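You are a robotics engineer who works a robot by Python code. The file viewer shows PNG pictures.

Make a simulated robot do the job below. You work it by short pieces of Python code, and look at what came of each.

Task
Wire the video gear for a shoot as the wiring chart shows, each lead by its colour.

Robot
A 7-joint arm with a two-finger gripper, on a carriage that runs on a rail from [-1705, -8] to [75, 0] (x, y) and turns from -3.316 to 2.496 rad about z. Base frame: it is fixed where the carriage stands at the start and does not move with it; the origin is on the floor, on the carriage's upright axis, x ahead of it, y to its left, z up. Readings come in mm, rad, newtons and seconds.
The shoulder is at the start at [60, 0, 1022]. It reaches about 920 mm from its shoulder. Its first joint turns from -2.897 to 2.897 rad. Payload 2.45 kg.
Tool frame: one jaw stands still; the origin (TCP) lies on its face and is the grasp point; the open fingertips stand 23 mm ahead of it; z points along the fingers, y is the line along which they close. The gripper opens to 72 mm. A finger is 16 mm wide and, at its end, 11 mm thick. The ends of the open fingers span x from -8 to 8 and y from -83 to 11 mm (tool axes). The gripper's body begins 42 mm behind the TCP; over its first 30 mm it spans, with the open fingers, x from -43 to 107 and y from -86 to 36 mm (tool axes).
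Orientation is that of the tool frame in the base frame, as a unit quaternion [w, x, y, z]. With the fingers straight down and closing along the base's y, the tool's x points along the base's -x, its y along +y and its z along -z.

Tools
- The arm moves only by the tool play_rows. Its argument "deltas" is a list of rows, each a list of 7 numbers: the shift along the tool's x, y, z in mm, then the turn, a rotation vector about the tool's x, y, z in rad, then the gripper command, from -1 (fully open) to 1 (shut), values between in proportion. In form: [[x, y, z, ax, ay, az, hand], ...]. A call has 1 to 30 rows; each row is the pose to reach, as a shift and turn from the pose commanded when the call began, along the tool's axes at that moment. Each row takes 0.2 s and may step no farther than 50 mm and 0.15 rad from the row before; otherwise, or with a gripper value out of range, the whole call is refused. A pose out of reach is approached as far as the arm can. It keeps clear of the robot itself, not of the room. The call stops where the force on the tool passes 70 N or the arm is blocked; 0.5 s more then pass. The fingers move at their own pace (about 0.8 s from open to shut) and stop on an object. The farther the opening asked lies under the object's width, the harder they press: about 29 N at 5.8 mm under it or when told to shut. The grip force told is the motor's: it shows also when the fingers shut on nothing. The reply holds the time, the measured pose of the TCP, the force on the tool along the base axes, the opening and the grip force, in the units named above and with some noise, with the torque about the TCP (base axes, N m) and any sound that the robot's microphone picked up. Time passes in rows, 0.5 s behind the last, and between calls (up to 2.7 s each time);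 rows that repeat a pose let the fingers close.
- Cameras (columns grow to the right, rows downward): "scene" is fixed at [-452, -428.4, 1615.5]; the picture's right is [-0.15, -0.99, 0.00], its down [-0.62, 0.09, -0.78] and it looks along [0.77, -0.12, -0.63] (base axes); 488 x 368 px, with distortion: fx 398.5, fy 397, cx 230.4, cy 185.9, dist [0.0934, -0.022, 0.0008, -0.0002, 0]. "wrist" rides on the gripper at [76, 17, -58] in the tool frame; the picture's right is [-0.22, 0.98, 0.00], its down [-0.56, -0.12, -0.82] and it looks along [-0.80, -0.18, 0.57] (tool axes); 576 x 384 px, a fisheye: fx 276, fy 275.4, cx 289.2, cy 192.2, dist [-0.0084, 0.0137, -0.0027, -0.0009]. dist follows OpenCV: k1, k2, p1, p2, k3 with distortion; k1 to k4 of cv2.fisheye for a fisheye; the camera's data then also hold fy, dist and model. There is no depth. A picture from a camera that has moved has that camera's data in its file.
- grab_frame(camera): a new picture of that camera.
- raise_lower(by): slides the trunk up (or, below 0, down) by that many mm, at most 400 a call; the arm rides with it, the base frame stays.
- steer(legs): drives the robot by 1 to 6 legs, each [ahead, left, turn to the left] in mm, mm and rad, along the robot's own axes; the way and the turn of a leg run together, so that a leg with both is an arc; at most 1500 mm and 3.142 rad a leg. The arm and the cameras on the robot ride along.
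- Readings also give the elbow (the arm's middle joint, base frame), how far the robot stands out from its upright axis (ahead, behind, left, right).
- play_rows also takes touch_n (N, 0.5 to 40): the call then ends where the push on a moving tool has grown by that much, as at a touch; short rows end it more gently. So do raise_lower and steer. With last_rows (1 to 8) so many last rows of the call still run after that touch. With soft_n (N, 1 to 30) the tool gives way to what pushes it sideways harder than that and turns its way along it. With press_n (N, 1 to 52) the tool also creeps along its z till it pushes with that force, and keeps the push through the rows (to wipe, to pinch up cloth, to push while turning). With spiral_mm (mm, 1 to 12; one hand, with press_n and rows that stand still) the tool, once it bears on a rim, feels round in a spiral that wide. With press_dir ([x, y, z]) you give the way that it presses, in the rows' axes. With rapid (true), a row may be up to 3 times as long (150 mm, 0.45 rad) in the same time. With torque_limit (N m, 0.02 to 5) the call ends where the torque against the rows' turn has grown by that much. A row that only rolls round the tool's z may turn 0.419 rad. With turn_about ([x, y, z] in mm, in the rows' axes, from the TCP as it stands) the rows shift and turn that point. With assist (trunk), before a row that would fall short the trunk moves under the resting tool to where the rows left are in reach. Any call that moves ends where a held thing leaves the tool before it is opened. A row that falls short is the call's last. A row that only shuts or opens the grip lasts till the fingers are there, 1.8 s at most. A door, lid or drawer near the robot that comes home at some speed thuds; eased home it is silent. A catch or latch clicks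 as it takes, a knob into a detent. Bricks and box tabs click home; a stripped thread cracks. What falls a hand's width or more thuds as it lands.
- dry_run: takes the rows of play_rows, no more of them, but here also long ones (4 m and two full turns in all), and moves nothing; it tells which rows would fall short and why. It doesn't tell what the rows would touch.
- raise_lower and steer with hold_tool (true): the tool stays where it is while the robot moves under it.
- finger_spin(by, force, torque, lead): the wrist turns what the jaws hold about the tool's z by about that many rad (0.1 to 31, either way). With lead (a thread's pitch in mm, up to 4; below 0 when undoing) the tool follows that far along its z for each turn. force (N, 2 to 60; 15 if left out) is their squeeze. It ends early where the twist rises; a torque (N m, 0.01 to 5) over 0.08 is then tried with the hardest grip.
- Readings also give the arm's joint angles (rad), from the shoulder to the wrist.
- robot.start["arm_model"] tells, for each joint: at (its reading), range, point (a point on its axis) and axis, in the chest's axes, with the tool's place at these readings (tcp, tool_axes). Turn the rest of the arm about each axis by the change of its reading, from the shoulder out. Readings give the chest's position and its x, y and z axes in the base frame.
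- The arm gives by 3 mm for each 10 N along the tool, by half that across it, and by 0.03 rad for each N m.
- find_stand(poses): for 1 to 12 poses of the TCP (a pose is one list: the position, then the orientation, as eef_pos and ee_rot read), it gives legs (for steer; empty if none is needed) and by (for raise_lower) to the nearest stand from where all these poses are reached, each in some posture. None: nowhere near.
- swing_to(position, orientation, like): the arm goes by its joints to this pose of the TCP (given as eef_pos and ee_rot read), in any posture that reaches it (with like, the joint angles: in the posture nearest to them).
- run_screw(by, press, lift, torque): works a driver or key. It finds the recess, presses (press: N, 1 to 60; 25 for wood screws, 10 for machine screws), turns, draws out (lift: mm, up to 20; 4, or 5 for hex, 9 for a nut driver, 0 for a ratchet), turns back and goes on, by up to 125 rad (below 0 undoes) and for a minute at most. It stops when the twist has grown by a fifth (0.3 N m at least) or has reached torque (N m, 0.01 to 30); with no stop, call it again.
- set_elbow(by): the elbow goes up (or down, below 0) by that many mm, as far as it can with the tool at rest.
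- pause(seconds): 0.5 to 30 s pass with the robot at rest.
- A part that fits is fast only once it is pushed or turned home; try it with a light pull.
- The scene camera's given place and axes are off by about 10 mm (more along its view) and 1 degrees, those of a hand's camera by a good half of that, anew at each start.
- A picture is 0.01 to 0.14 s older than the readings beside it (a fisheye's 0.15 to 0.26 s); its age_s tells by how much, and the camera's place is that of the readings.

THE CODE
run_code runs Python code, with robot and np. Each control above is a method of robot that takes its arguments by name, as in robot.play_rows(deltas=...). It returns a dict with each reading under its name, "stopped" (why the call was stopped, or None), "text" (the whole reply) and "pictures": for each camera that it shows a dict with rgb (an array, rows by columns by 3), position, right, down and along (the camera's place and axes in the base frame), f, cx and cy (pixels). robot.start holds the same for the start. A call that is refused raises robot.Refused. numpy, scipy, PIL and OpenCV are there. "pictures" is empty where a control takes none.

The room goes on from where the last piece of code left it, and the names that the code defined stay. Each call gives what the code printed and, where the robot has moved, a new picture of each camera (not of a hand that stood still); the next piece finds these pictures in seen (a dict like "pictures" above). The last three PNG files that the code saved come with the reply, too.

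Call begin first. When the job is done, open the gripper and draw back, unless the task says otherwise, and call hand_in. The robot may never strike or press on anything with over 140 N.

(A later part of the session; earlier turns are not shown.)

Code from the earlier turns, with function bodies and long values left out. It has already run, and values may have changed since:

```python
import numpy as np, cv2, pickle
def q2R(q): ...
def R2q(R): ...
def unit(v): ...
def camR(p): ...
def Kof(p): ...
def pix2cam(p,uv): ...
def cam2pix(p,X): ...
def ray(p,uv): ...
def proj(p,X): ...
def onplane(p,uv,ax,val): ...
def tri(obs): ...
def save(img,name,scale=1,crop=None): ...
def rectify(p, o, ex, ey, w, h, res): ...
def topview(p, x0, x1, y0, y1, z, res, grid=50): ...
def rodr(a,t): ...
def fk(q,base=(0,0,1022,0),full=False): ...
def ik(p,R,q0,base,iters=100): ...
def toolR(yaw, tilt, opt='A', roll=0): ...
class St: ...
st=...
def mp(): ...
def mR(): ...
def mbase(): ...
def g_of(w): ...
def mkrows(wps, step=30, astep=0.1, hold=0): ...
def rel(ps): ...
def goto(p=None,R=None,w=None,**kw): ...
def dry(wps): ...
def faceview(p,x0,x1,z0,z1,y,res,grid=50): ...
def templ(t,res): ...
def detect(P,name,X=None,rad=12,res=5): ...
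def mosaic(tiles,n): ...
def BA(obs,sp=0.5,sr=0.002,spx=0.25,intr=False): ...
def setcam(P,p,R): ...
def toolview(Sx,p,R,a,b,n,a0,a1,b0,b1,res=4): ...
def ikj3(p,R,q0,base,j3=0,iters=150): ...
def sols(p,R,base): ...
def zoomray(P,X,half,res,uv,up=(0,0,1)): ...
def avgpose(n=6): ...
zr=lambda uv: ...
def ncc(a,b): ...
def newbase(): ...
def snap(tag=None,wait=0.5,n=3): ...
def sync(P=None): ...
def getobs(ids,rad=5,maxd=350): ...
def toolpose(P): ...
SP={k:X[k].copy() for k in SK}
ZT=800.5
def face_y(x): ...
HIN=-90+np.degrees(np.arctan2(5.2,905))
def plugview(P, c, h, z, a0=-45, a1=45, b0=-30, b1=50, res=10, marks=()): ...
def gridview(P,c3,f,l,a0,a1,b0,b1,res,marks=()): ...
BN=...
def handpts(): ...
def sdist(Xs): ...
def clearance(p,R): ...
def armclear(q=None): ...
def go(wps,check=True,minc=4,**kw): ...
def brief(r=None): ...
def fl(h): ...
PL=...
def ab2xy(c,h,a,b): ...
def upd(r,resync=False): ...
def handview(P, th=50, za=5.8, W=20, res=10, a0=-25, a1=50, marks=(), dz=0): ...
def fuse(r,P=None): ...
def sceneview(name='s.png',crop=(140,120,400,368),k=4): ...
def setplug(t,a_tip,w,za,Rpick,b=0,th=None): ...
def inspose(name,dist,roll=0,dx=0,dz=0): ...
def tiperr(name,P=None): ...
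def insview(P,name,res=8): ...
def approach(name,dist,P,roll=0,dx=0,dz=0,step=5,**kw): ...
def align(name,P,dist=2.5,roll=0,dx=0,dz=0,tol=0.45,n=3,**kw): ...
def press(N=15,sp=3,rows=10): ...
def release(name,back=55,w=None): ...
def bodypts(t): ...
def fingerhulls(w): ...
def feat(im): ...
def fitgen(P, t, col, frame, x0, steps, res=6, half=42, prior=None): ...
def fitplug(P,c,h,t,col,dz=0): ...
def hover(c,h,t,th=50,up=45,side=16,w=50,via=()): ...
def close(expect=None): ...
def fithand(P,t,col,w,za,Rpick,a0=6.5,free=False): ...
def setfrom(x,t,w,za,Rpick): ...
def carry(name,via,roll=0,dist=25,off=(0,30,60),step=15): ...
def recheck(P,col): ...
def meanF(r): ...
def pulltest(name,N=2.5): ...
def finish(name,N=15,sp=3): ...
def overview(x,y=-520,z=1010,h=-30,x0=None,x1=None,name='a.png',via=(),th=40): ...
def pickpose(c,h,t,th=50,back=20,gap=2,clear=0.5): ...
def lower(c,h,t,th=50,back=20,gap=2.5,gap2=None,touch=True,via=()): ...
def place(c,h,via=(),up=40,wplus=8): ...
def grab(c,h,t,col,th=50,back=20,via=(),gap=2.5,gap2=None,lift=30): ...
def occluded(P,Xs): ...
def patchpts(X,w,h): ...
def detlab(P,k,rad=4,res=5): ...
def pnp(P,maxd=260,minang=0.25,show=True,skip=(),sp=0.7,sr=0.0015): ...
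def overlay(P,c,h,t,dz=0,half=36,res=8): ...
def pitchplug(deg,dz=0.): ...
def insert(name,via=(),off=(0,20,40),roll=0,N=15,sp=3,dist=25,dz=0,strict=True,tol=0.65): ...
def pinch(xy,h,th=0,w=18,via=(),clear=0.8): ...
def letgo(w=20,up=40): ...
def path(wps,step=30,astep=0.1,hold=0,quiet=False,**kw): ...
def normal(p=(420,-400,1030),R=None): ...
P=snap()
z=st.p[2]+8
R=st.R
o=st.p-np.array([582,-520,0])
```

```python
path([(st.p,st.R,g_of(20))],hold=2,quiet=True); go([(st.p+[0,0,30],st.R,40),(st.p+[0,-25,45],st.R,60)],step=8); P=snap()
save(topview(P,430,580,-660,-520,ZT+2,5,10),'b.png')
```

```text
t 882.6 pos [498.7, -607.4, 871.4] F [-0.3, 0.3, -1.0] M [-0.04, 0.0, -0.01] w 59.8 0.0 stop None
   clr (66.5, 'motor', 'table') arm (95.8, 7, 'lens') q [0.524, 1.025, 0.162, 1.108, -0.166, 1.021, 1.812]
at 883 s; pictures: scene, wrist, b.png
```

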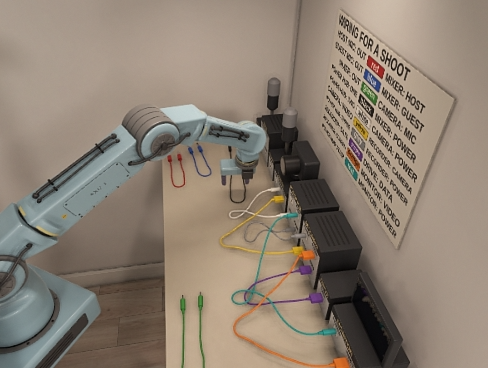

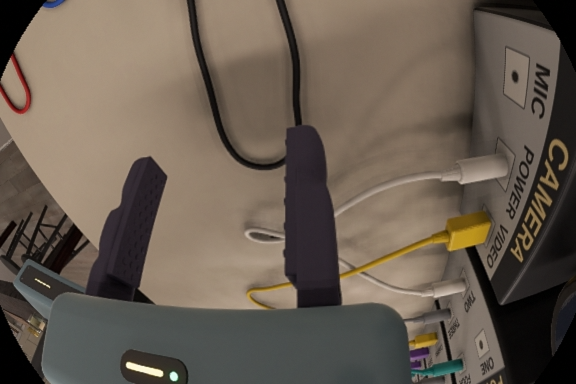

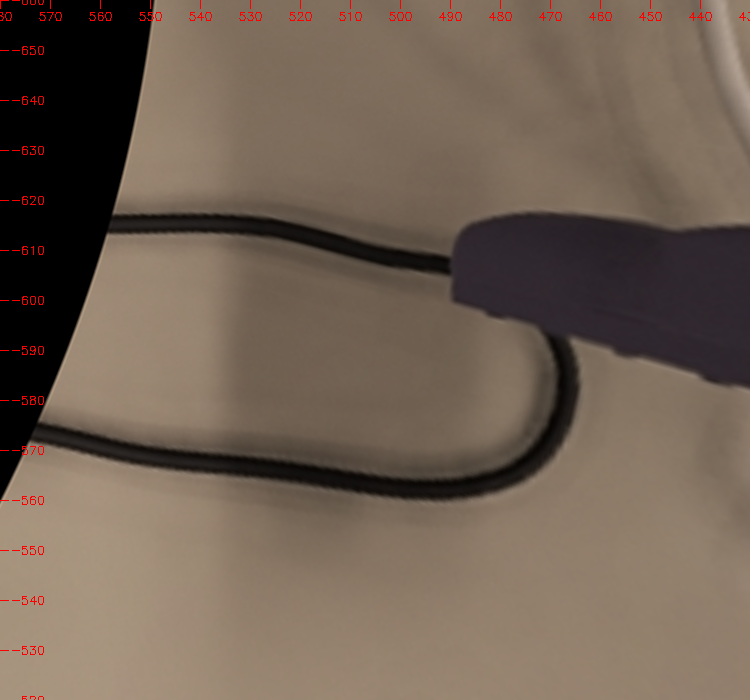

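```python
pinch([505,-563],-5,th=15)
z=st.p[2]+10; R=st.R; o=st.p-np.array([505,-563,0]); o[2]=0
go([(st.p+[0,0,10],R)]+[(np.array([x,y,z])+o,R) for x,y in [(490,-490),(430,-425),(330,-392),(230,-385)]],step=12)
sceneview(crop=(140,120,400,368),k=3)
```

```text
pinch dz -1.050288908559537
closed w 2.3 28.6 F [0.7, -0.1, 0.3]
t 898.0 pos [230.8, -393.9, 833.8] F [0.4, 0.8, 0.3] M [-0.01, 0.02, 0.02] w 2.3 28.4 stop None
   clr (66.5, 'motor', 'table') arm (176.5, 7, 'table') q [1.14, 0.641, 0.419, 2.349, 0.026, 0.141, 1.726]
at 898 s; pictures: scene, wrist, s.png
```

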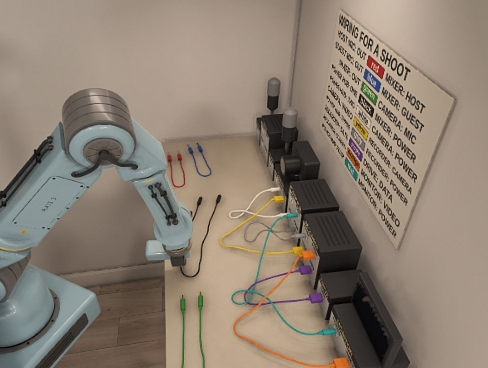

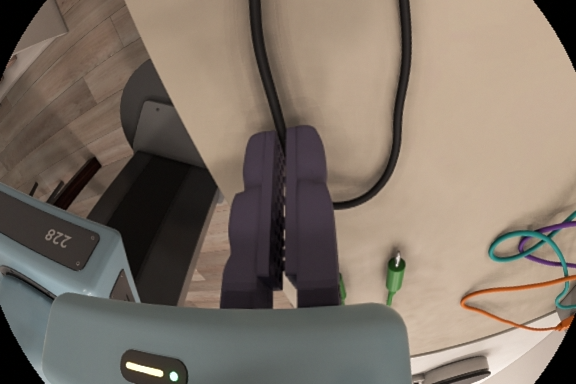

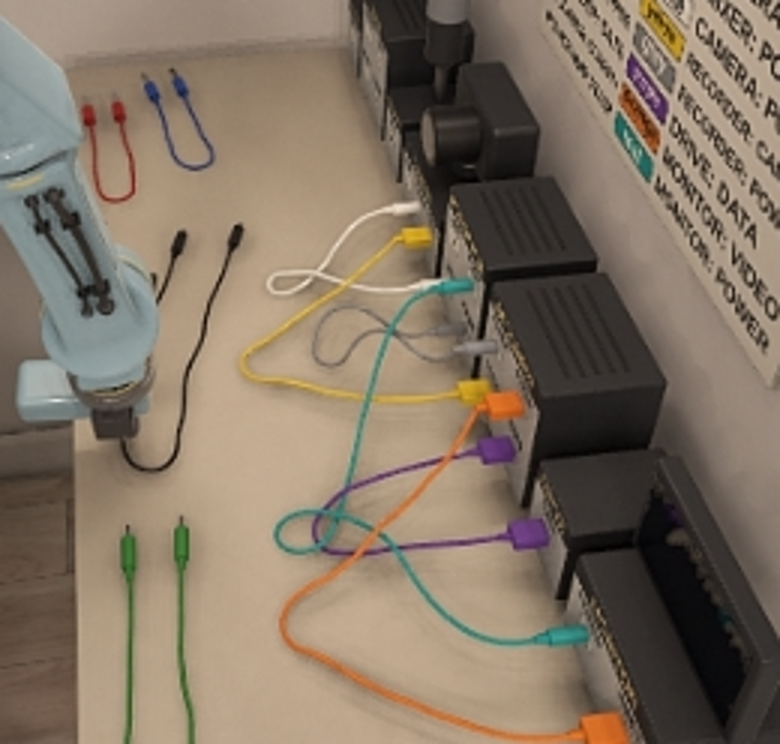

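```python
sync(); go([(st.p+[-40,3,0],R)],step=8,quiet=True); go([(st.p+[0,0,-9],R)],step=2,quiet=True,touch_n=2); letgo()
go([([300,-420,930],toolR(0,35,'B'),60),([600,-470,930],toolR(5,50,'B'),66)],step=25)
P=hover([777,-451],12,'J',w=66,up=55,side=48)
c,h,im=fitplug(P,[777,-451],12,'J','blue'); c2,h2,im2=fitplug(P,[783,-487],12,'J','blue'); save(np.hstack([im,im2]),'b.png')
```

```text
t 909.4 pos [600.0, -471.2, 928.3] F [-0.4, 0.5, -0.5] M [-0.01, -0.01, -0.02] w 65.4 0.0 stop None
   clr (99.6, 'motor', 'table') arm (199.8, 7, 'lens') q [0.831, 0.993, 0.86, 1.599, 0.143, 0.353, 1.726]
t 912.2 pos [770.0, -507.2, 878.5] F [0.3, -0.3, -0.2] M [0.01, 0.0, 0.01] w 65.4 0.0 stop None
   clr (54.2, 'camera', 'endwall') arm (138.6, 7, 'mixer') q [0.346, 1.372, 0.667, 0.62, -0.056, 0.908, 1.651]
fit blue [ 777.01 -452.11   10.77] q 1.0
fit blue [ 783.09 -486.75    9.86] q 0.99
at 913 s; pictures: scene, wrist, b.png
```

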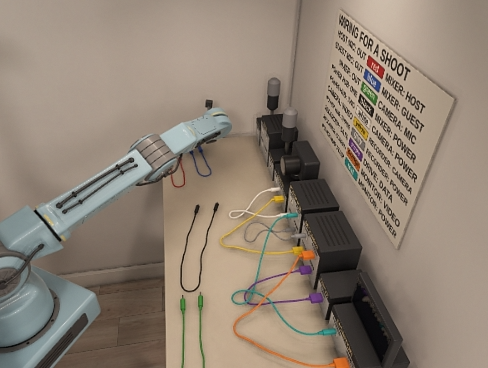

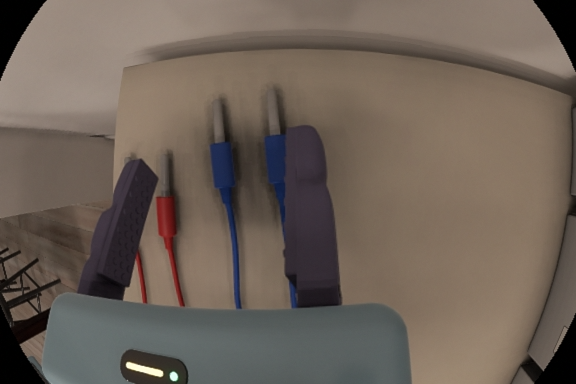

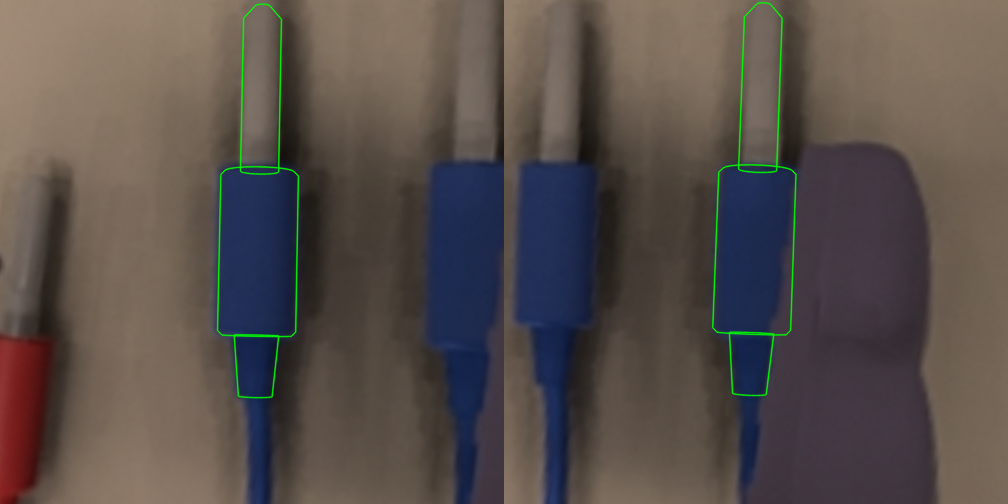

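```python
B_out=(c,h);B_in=(c2,h2)
normal((520,-420,1000),toolR(0,45,'B'))
r=upd(robot.steer(legs=[[8.25,5.65,0],[0,0,-0.145]],hold_tool=True)); print(r['text'])
r=upd(robot.raise_lower(by=-70,hold_tool=True)); print(r['text'])
```

```text
like [0.36 0.5  0.   1.92 1.1  0.75 0.93]
t 918.5 pos [519.6, -420.1, 1000.0] F [0.7, 0.6, -0.3] M [-0.01, -0.01, 0.0] w 65.4 0.0 stop None
[0.358, 0.497, -0.003, 1.918, 1.103, 0.749, 0.929] [251.4, -216.7, 1345.6]
time_s: 921.0
eef_pos: [519.2, -420.2, 999.6]
ee_rot: [0.002, 0.924, 0.0, 0.383]
ft_force: [0.9, 0.4, -0.4]
moment: [-0.02, 0.02, -0.03]
gripper_width: 65.4
gripper_force: 0.2
joint angles: [0.237, 0.494, 0.052, 1.925, 1.101, 0.712, 0.948]
elbow: [242.4, -226.5, 1346.6]
trunk travel left (down, up): [-490.0, 100.0]
robot x, y, heading: [73.0, 3.4, -0.745]
stands out: [653.0, 1537.0, 234.0, 1443.0]
chest position: [71.1, 1.4, 1006.7]
chest axes: [[0.7352, -0.6778, 0.0], [0.6778, 0.7352, 0.0], [0.0, 0.0, 1.0]]
time_s: 922.8
eef_pos: [519.7, -420.3, 999.8]
ee_rot: [0.002, 0.924, 0.0, 0.383]
ft_force: [-0.2, -0.2, 0.3]
moment: [0.02, -0.03, 0.02]
gripper_width: 65.4
gripper_force: 0.0
joint angles: [0.192, 0.393, -0.009, 1.845, 0.88, 0.819, 1.178]
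elbow: [231.2, -194.6, 1300.1]
trunk travel left (down, up): [-420.0, 170.0]
robot x, y, heading: [73.0, 3.4, -0.745]
stands out: [653.0, 1537.0, 234.0, 1443.0]
chest position: [71.5, 1.0, 938.7]
chest axes: [[0.7351, -0.6779, -0.0001], [0.6779, 0.7351, 0.0], [0.0, 0.0, 1.0]]
at 923 s; pictures: scene, wrist
```

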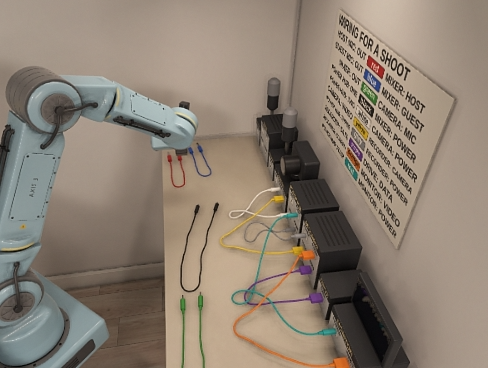

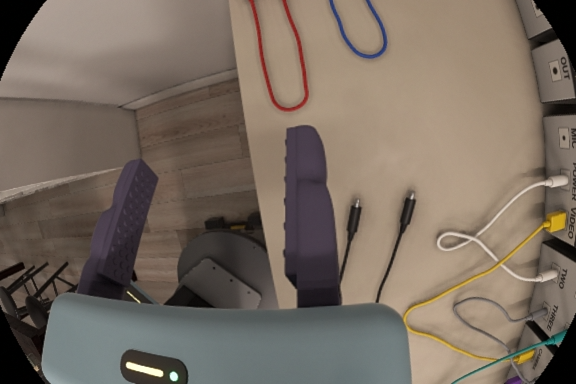

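```python
st.base=[71.6,0.8,938.7,-0.7449]; st.bias=[]
def mb(): b=list(st.base); b[2]=st.r['chest position'][2]; return b
def armclear(q=None):
    q=q if q is not None else st.r['joint angles']; p,R,pts,axs=fk(q,mb(),True)
    Xs=np.array([pts[3]+(pts[5]-pts[3])*t for t in np.linspace(0,1,8)]+[pts[1]+(pts[3]-pts[1])*t for t in (0.6,0.8)]); rad=np.r_[np.linspace(66,48,8),62,62]
    D=sdist(Xs)-rad[:,None]; i,j=np.unravel_index(np.argmin(D),D.shape); return round(float(D[i,j]),1),int(i),BN[j]
st.minarm=10
PL['J'].update(W=13.8,H=13.8,L=28.3,pin=28)
sync(); c,h=B_in
P=hover(c,h,'J',w=50,up=45,side=14,via=[([680,-470,930],toolR(8,50,'B'))])
c,h,im=fitplug(P,c,h,'J','blue'); save(im,'b.png')
grab(c,h,'J','blue',back=21,gap=3,gap2=3.5);
for ro in (0,15,25,35): print(ro,clearance(*inspose('GUEST_OUT',-29,ro)))
```

```text
t 927.3 pos [769.4, -510.9, 868.1] F [-0.4, -0.1, 0.4] M [-0.02, 0.02, 0.0] w 49.8 0.1 stop None
   clr (56.2, 'camera', 'endwall') arm (135.2, 7, 'mixer') q [-0.003, 1.216, -0.07, 0.654, 0.689, 1.07, 1.449]
fit blue [ 783.17 -487.81   10.06] q 0.99
touch True corner z 800.32 err a,b,z [ 0.37 -1.72 -0.15] F [0.4, 1.2, 0.2] w 20.3 (89.8, 7, 'table')
closed w 12.4 28.8 F [-0.2, 0.8, -0.2]
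in hand a,b,yaw [ 5.82 -0.58  0.48] q 0.98
plug tilt 49.84635080916483 tip [28.21 -5.72 55.22]
0 (27.7, 'camera', 'mic2')
15 (35.0, 'camera', 'mic2')
25 (19.7, 'camera', 'lens')
35 (8.3, 'camera', 'lens')
at 938 s; pictures: scene, wrist, b.png, h.png
```

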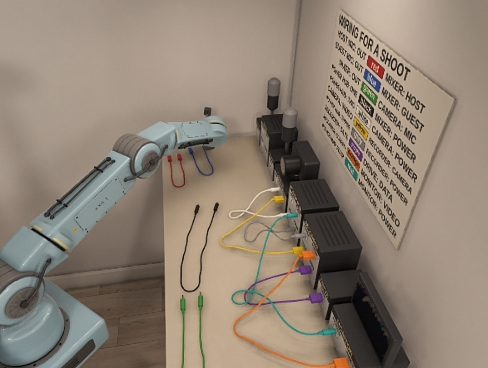

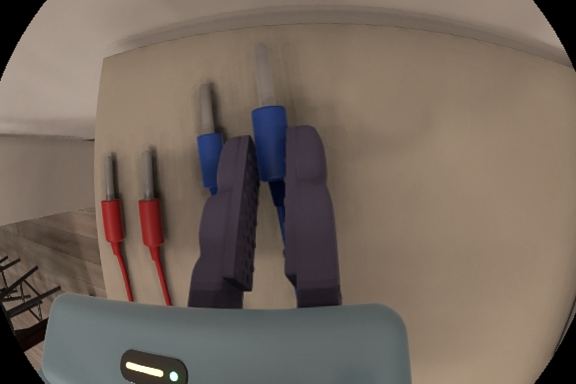

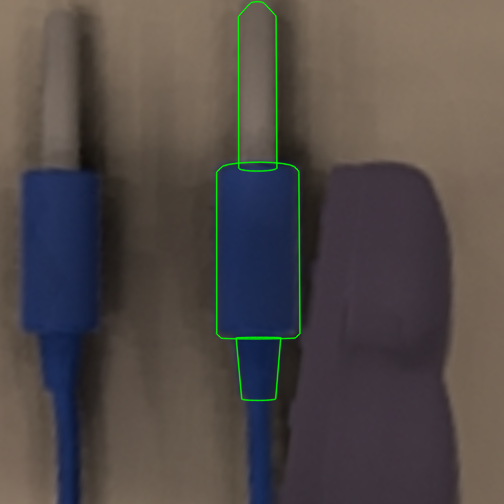

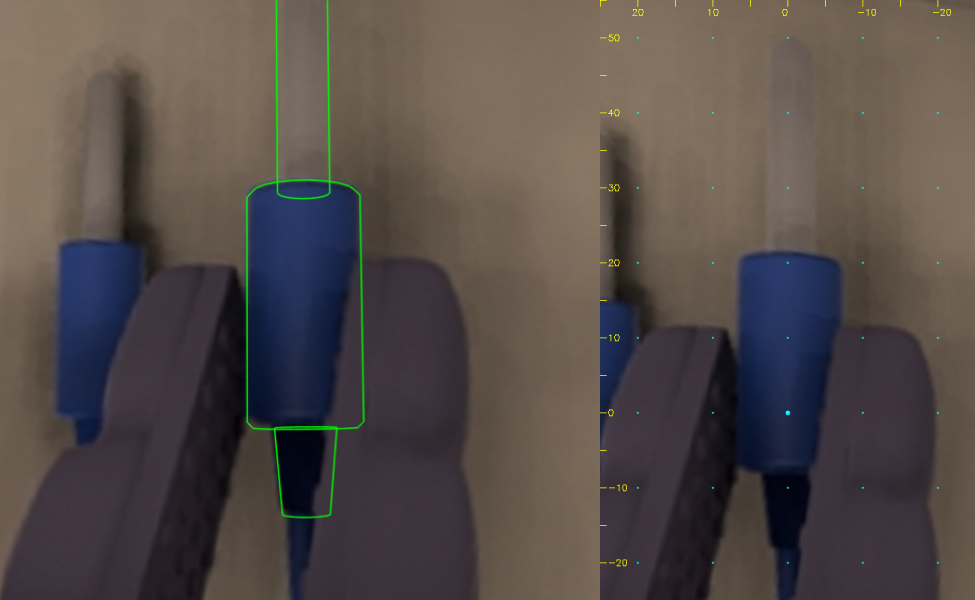

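```python
PL['J'].update(W=13.4,H=13.4,L=27.6,pin=29.8)
x,im=fithand(st.pics[-1],'J','blue',12.4,6.7,st.pl['Rpick'],a0=6); setfrom(x,'J',12.4,6.7,st.pl['Rpick']); st.pl['col']='blue'
P=carry('GUEST_OUT',[([700,-500,900],toolR(-5,50,'B')),([620,-560,910],toolR(-55,50,'B',10))],roll=15,off=(0,20,25),dist=20)
x2,im=recheck(P,'blue')
P=align('GUEST_OUT',P,n=3,roll=15,tol=0.6)
save(insview(P,'GUEST_OUT',6),'a.png')
```

```text
in hand a,b,yaw [ 6.22 -0.45  0.22] q 0.99
plug tilt 49.84635080916483 tip [29.24 -5.8  56.75]
t 946.2 pos [583.3, -628.5, 850.5] F [-0.2, 0.4, -0.4] M [0.05, 0.01, -0.01] w 12.4 28.7 stop None
   clr (38.7, 'motor', 'table') arm (116.1, 7, 'table') q [-0.187, 0.998, -0.45, 1.314, 2.347, -0.223, 1.868]
pnp 6 shift [-0.21  0.87 -0.32] [0.02 0.03 0.  ] res px 0.12
tip err (array([-22.05,  -0.  ,  -0.79]), array([-0.2 ,  0.08]))
in hand a,b,yaw [ 6.31 -0.43  0.06] q 1.0
align [-2.98 -0.89  0.22] [-0.23  0.11]
align [-2.39  0.16  0.76] [0.33 0.04]
at 950 s; pictures: scene, wrist, a.png
```

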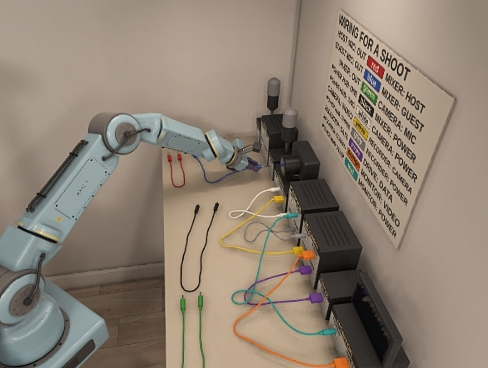

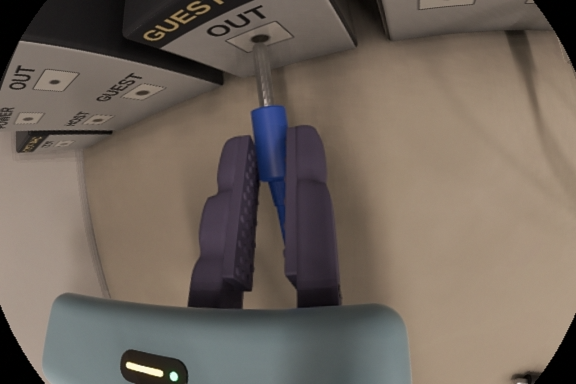

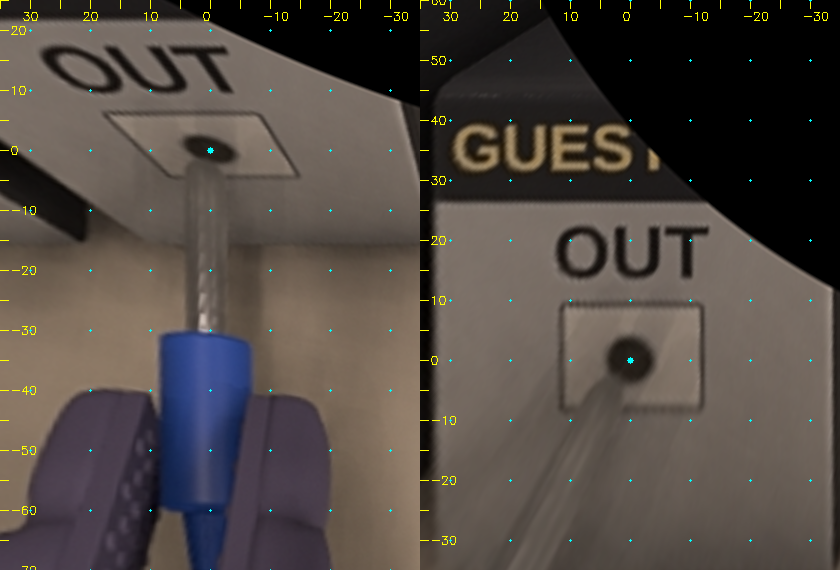

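```python
f,l=fl(HIN)
def stepin(name,upto,Fmax=14,d=2.0):
    for i in range(25):
        r=go([(st.p+f*d,st.R)],step=1,hold=4,check=False,quiet=True,minc=-2); F=meanF(r); e,a=tiperr(name)
        print(e,a,'F',np.array([-F@f,F@l,F[2]]),'SNAP' if 'heard' in r['text'] else '')
        if 'heard' in r['text']: brief()
        if e[0]>=upto or -F@f>Fmax or 'heard' in r['text']: break
    return r
sync(P); r=stepin('GUEST_OUT',17,Fmax=10)
```

```text
[ 1.27 -0.17  1.31] [0.29 0.02] F [ 0.03  0.05 -0.24] 
[ 3.11 -0.23  0.53] [ 0.31 -0.  ] F [ 0.02  0.06 -0.37] 
[ 4.93 -0.52  0.74] [0.05 0.05] F [-0.45 -2.05 -0.19] 
[ 6.24 -0.52  0.03] [ 0.02 -0.05] F [ 1.72 -3.61 -0.29] 
[ 7.85 -0.43  0.12] [ 0.03 -0.03] F [ 1.55 -3.57  0.5 ] 
[8.99 0.16 0.61] [ 0.09 -0.06] F [ 1.5  -3.23  0.54] 
[11.96 -1.35  0.45] [-0.04 -0.03] F [ 2.19 -2.99  0.38] 
[13.25 -0.06  0.76] [ 0.1  -0.02] F [ 4.4  -3.53 -0.03] 
[16.67 -1.07  0.45] [-0.04  0.1 ] F [ 2.66 -3.27  1.85] 
[18.42 -0.57  0.19] [ 0.06 -0.04] F [ 2.89 -3.82  0.76]
at 963 s; pictures: scene, wrist
```

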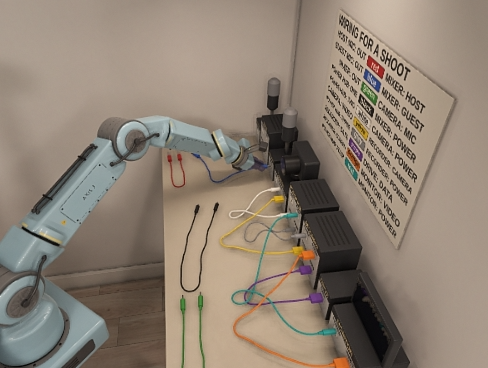

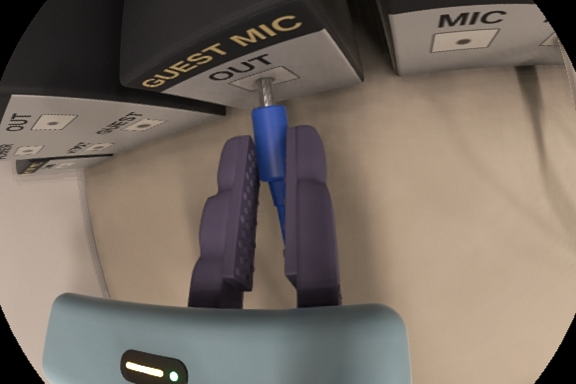

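```python
path([(st.p,st.R,g_of(26))],hold=3,quiet=True)
go([(st.p+st.R[:,1]*4,st.R)],step=2,check=False,quiet=True); P0=pnp(snap(),minang=0.2)
sync(P0); go([(st.p-f*31,st.R)],step=3,check=False,touch_n=3); P=pnp(snap())
def sideview(P,name,roll,res=7,a0=-80,a1=10):
    f,l=fl(HIN); return gridview(P,SP[name],f,rodr(f,np.radians(roll))@l,a0,a1,-30,30,res)
save(np.hstack([sideview(P0,'GUEST_OUT',15),sideview(P,'GUEST_OUT',15)]),'a.png')
```

```text
pnp 6 shift [ 0.23  0.43 -0.36] [-0.02  0.09  0.05] res px 0.17
t 968.6 pos [580.0, -637.7, 850.4] F [-0.2, -0.7, -0.6] M [-0.01, 0.0, -0.01] w 26.1 0.0 stop None
   clr (37.7, 'motor', 'table') arm (115.3, 7, 'table') q [-0.15, 1.004, -0.414, 1.286, 2.337, -0.246, 1.848]
pnp 6 shift [ 0.77  0.92 -0.47] [0.01 0.05 0.03] res px 0.08
at 969 s; pictures: scene, wrist, a.png
```

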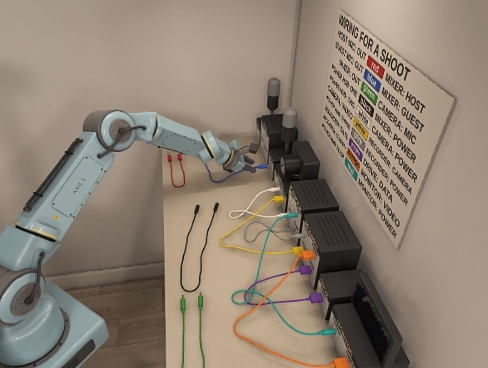

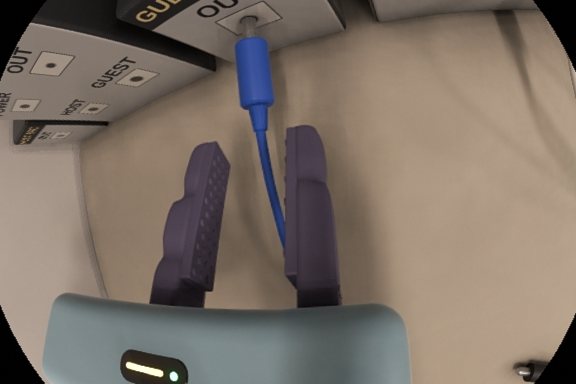

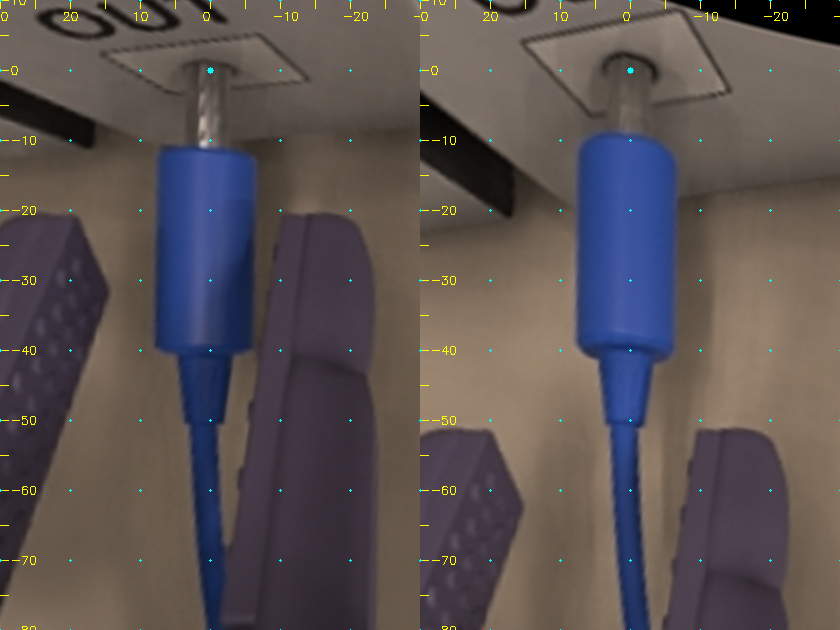

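```python
sync(P); R=st.R; u=R@st.pl['u']
cur=(SP['GUEST_OUT']-st.p)@R[:,1]; print('axis in tool y',cur)
go([(st.p+R[:,1]*(cur+1.4)-u*2,R)],step=2,check=False,quiet=True); close()
P=pnp(snap()); v0=sideview(P,'GUEST_OUT',15); sync(P)
for i in range(10):
    r=go([(st.p+f*2,st.R)],step=1,hold=4,check=False,quiet=True); F=meanF(r); e,a=tiperr('GUEST_OUT')
    print(e,'F',np.array([-F@f,F@l,F[2]]),r['gripper_width'],'SNAP' if 'heard' in r['text'] else '')
    if 'heard' in r['text'] or -F@f>16: brief(); break
P=pnp(snap()); save(np.hstack([v0,sideview(P,'GUEST_OUT',15)]),'a.png')
```

```text
axis in tool y -9.250667135479922
closed w 2.1 29.3 F [0.7, -0.5, 0.2]
pnp 6 shift [ 0.52  1.11 -0.12] [0.01 0.03 0.  ] res px 0.11
[-10.93   4.56   0.71] F [ 2.12 -0.15 -0.47] 2.1 
[-10.35   5.07   0.79] F [ 4.32  0.05 -0.27] 2.1 
[-9.    4.66 -0.52] F [ 6.93  0.28 -0.41] 1.7 
[-7.24  3.84  0.06] F [ 8.14  0.36 -0.17] 2.0 
[-7.24  6.18  0.01] F [11.14 -0.08 -0.21] 2.0 
[-5.27  4.65  0.17] F [ 8.43  1.   -0.11] 2.0 
[-5.17  6.88  0.49] F [ 7.48 -0.13 -0.02] 2.0 
[-4.07  5.86 -0.01] F [ 9.23  0.2  -0.4 ] 2.0 
[-2.26  6.13  0.63] F [ 8.97 -0.24 -0.37] 2.0 
[-0.71  6.61  0.32] F [ 8.81 -0.32 -0.13] 2.0 
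pnp 7 shift [-0.1   0.71 -0.17] [-0.02  0.06 -0.  ] res px 0.14
at 986 s; pictures: scene, wrist, a.png
```

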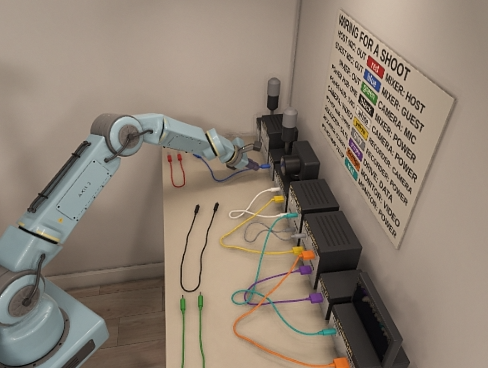

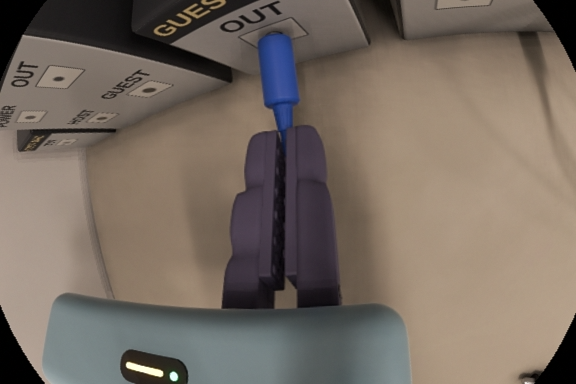

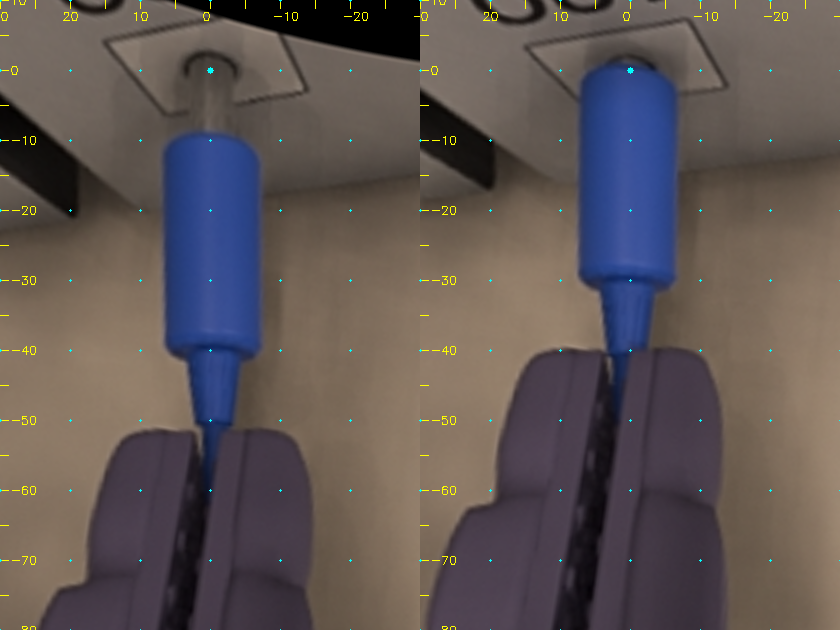

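```python
for i in range(6):
    r=go([(st.p+f*2,st.R)],step=1,hold=4,check=False,quiet=True); F=meanF(r); e,a=tiperr('GUEST_OUT')
    pf=fk(r['joint angles'],mb())[0]
    print(e,'F',np.array([-F@f,F@l,F[2]]),'cmd-eef',(st.p-mp())@f,'cmd-fk',(st.p-pf)@f,'SNAP' if 'heard' in r['text'] else '')
    if 'heard' in r['text'] or -F@f>18: brief(); break
for i in range(9):
    r=go([(st.p-f*1.5,st.R)],step=1,hold=4,check=False,quiet=True); F=meanF(r); e,a=tiperr('GUEST_OUT'); pf=fk(r['joint angles'],mb())[0]
    print(e,'F',round(-F@f,1),'cmd-eef',(st.p-mp())@f,'cmd-fk',(st.p-pf)@f)
    if F@f>2: break
P=pnp(snap()); save(sideview(P,'GUEST_OUT',15),'a.png')
```

```text
[ 1.76  6.14 -0.34] F [ 8.51 -0.04  0.  ] cmd-eef 2.614007220470371 cmd-fk 3.3934922618301413 SNAP
t 987.5 pos [589.1, -651.4, 852.5] F [0.2, 9.3, -0.1] M [0.09, -0.01, 0.02] w 2.0 28.6 stop None
   > mean force: [-0.09, 8.51, 0.0]
   > heard: snap
[2.03 5.7  0.78] F 8.3 cmd-eef 1.1140072204703215 cmd-fk 1.5490430186250368
[0.83 6.59 0.69] F 4.8 cmd-eef 0.1145735431089896 cmd-fk 1.5495098818959179
[ 0.22  5.74 -0.13] F 2.9 cmd-eef 0.11397420642245035 cmd-fk 0.3478121372427376
[-0.48  6.04  0.04] F -0.2 cmd-eef -0.19408966811557507 cmd-fk -0.5751176535788654
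[-0.45  5.37  1.31] F -2.5 cmd-eef -2.487756124839206 cmd-fk -1.7901848539002663
pnp 6 shift [ 0.65  1.23 -0.68] [ 0.01  0.02 -0.03] res px 0.13
at 995 s; pictures: scene, wrist, a.png
```

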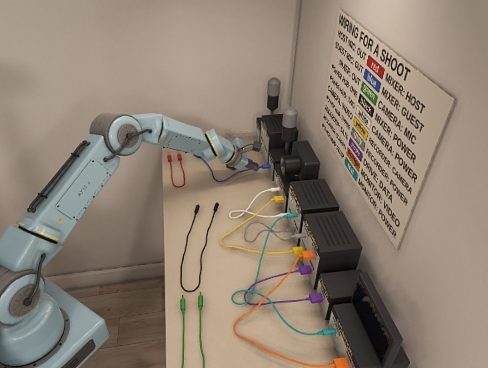

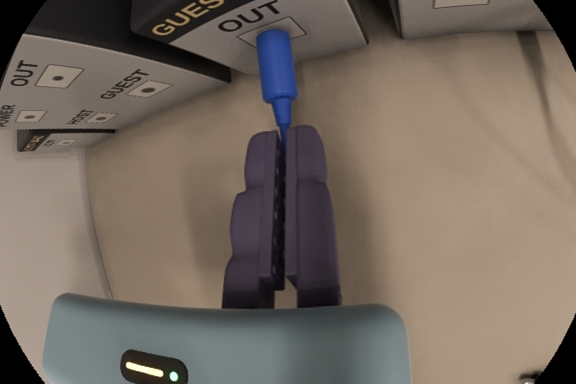

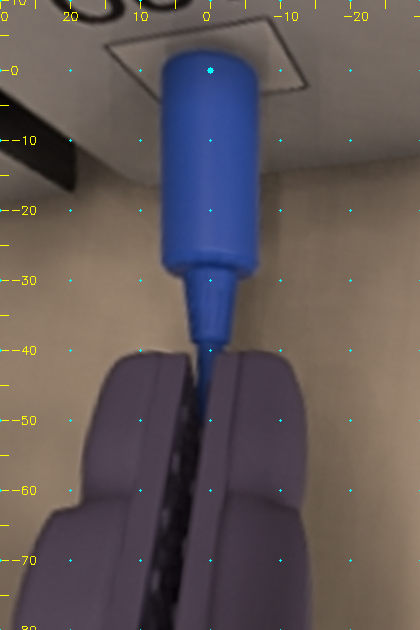

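```python
go([(st.p+f*1.5,st.R)],check=False,quiet=True); release('GUEST_OUT',w=18)
P=pnp(snap()); save(insview(P,'GUEST_OUT',5),'a.png')
go([([600,-540,950],toolR(-60,50,'B',10),72)])
normal((560,-430,1000),toolR(0,45,'B'))
Pa=overview(700,-520,980,-10,480,880,th=45,name='b.png')
```

```text
t 999.8 pos [575.6, -606.4, 900.9] F [0.2, 0.3, -0.5] M [0.0, -0.02, -0.01] w 18.2 0.0 stop None
   clr (43.8, 'motor', 'table') arm (165.2, 7, 'table') q [-0.187, 0.869, -0.401, 1.401, 2.323, -0.276, 1.845]
pnp 6 shift [ 0.04  0.9  -0.35] [-0.    0.02 -0.  ] res px 0.11
t 1002.0 pos [601.7, -541.5, 949.5] F [-0.6, -0.4, -0.2] M [0.02, -0.01, -0.04] w 71.7 0.0 stop None
   clr (92.6, 'motor', 'table') arm (216.6, 7, 'table') q [-0.038, 0.663, -0.101, 1.578, 2.033, -0.066, 1.491]
like [0.14 0.46 0.   1.73 0.84 0.8  1.29]
t 1006.3 pos [559.1, -430.6, 998.6] F [-0.1, 0.3, 0.4] M [0.0, 0.01, 0.02] w 71.7 0.1 stop None
[0.131, 0.461, -0.019, 1.724, 0.836, 0.812, 1.285] [251.6, -204.8, 1284.6]
t 1008.5 pos [700.4, -520.2, 980.0] F [-0.7, 0.0, 0.5] M [0.03, 0.0, 0.02] w 71.7 0.0 stop None
   clr (122.4, 'camera', 'endwall') arm (200.5, 7, 'mic2') q [-0.059, 0.853, -0.215, 1.061, 0.693, 0.864, 1.773]
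at 1009 s; pictures: scene, wrist, a.png, b.png
```

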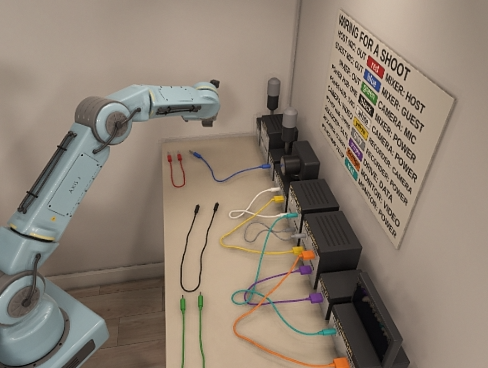

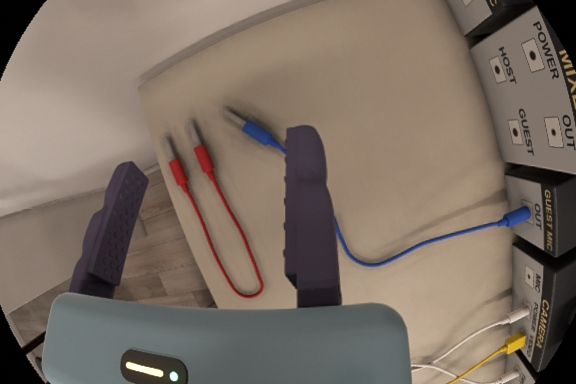

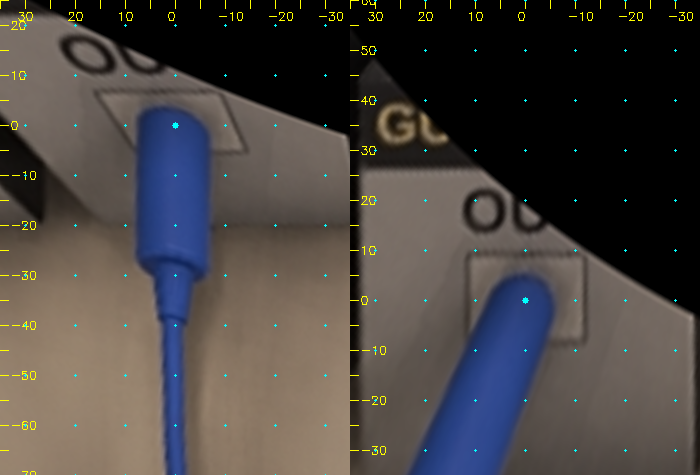

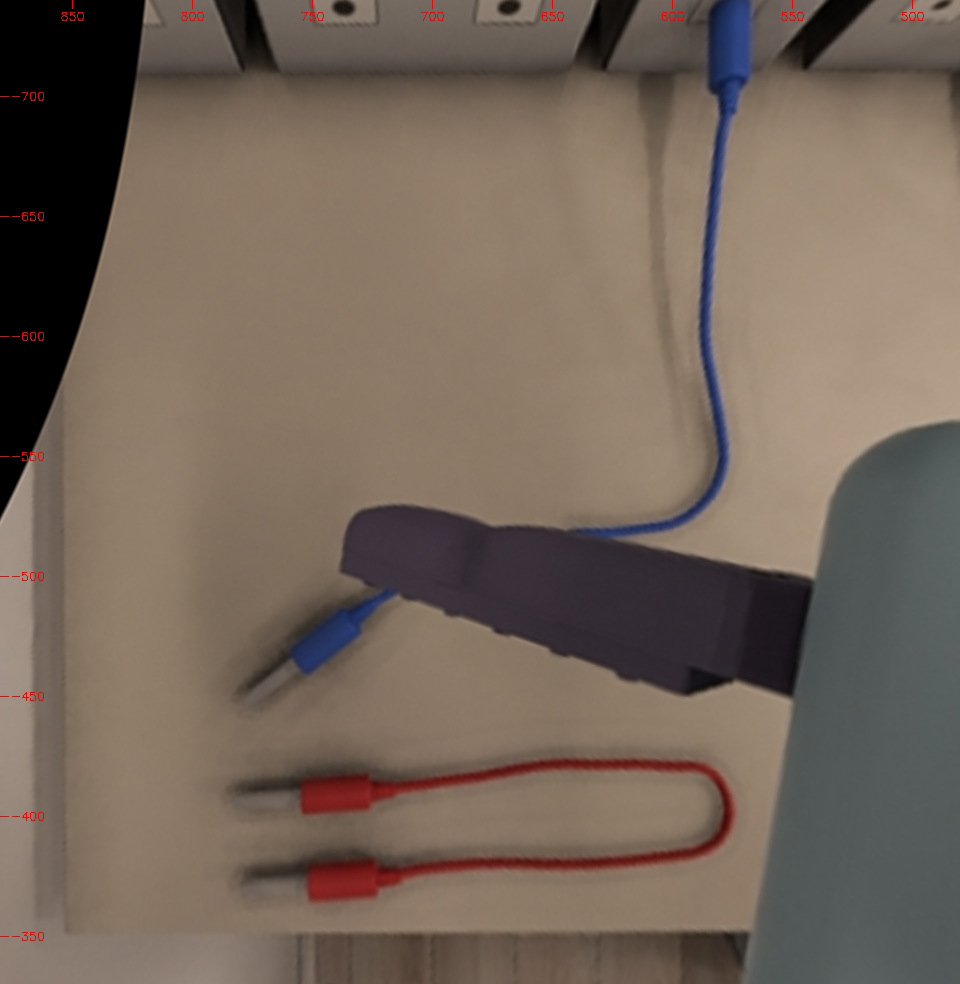

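```python
import inspect
P=overview(660,-470,1000,h=-10,x0=520,x1=860); save(P['rgb'],'w.png',2); sceneview()
print(st.r['joint angles'],st.r['elbow'])
```

```text
t 1010.0 pos [660.6, -469.8, 1000.5] F [1.0, -0.7, 0.2] M [-0.01, 0.0, 0.01] w 71.7 0.1 stop None
   clr (127.2, 'camera', 'endwall') arm (257.8, 7, 'mic2') q [-0.131, 0.674, -0.255, 1.328, 0.648, 0.829, 1.787]
[-0.133, 0.674, -0.257, 1.325, 0.644, 0.833, 1.789] [338.1, -211.4, 1230.6]
at 1010 s; pictures: scene, wrist, a.png, w.png, s.png
```

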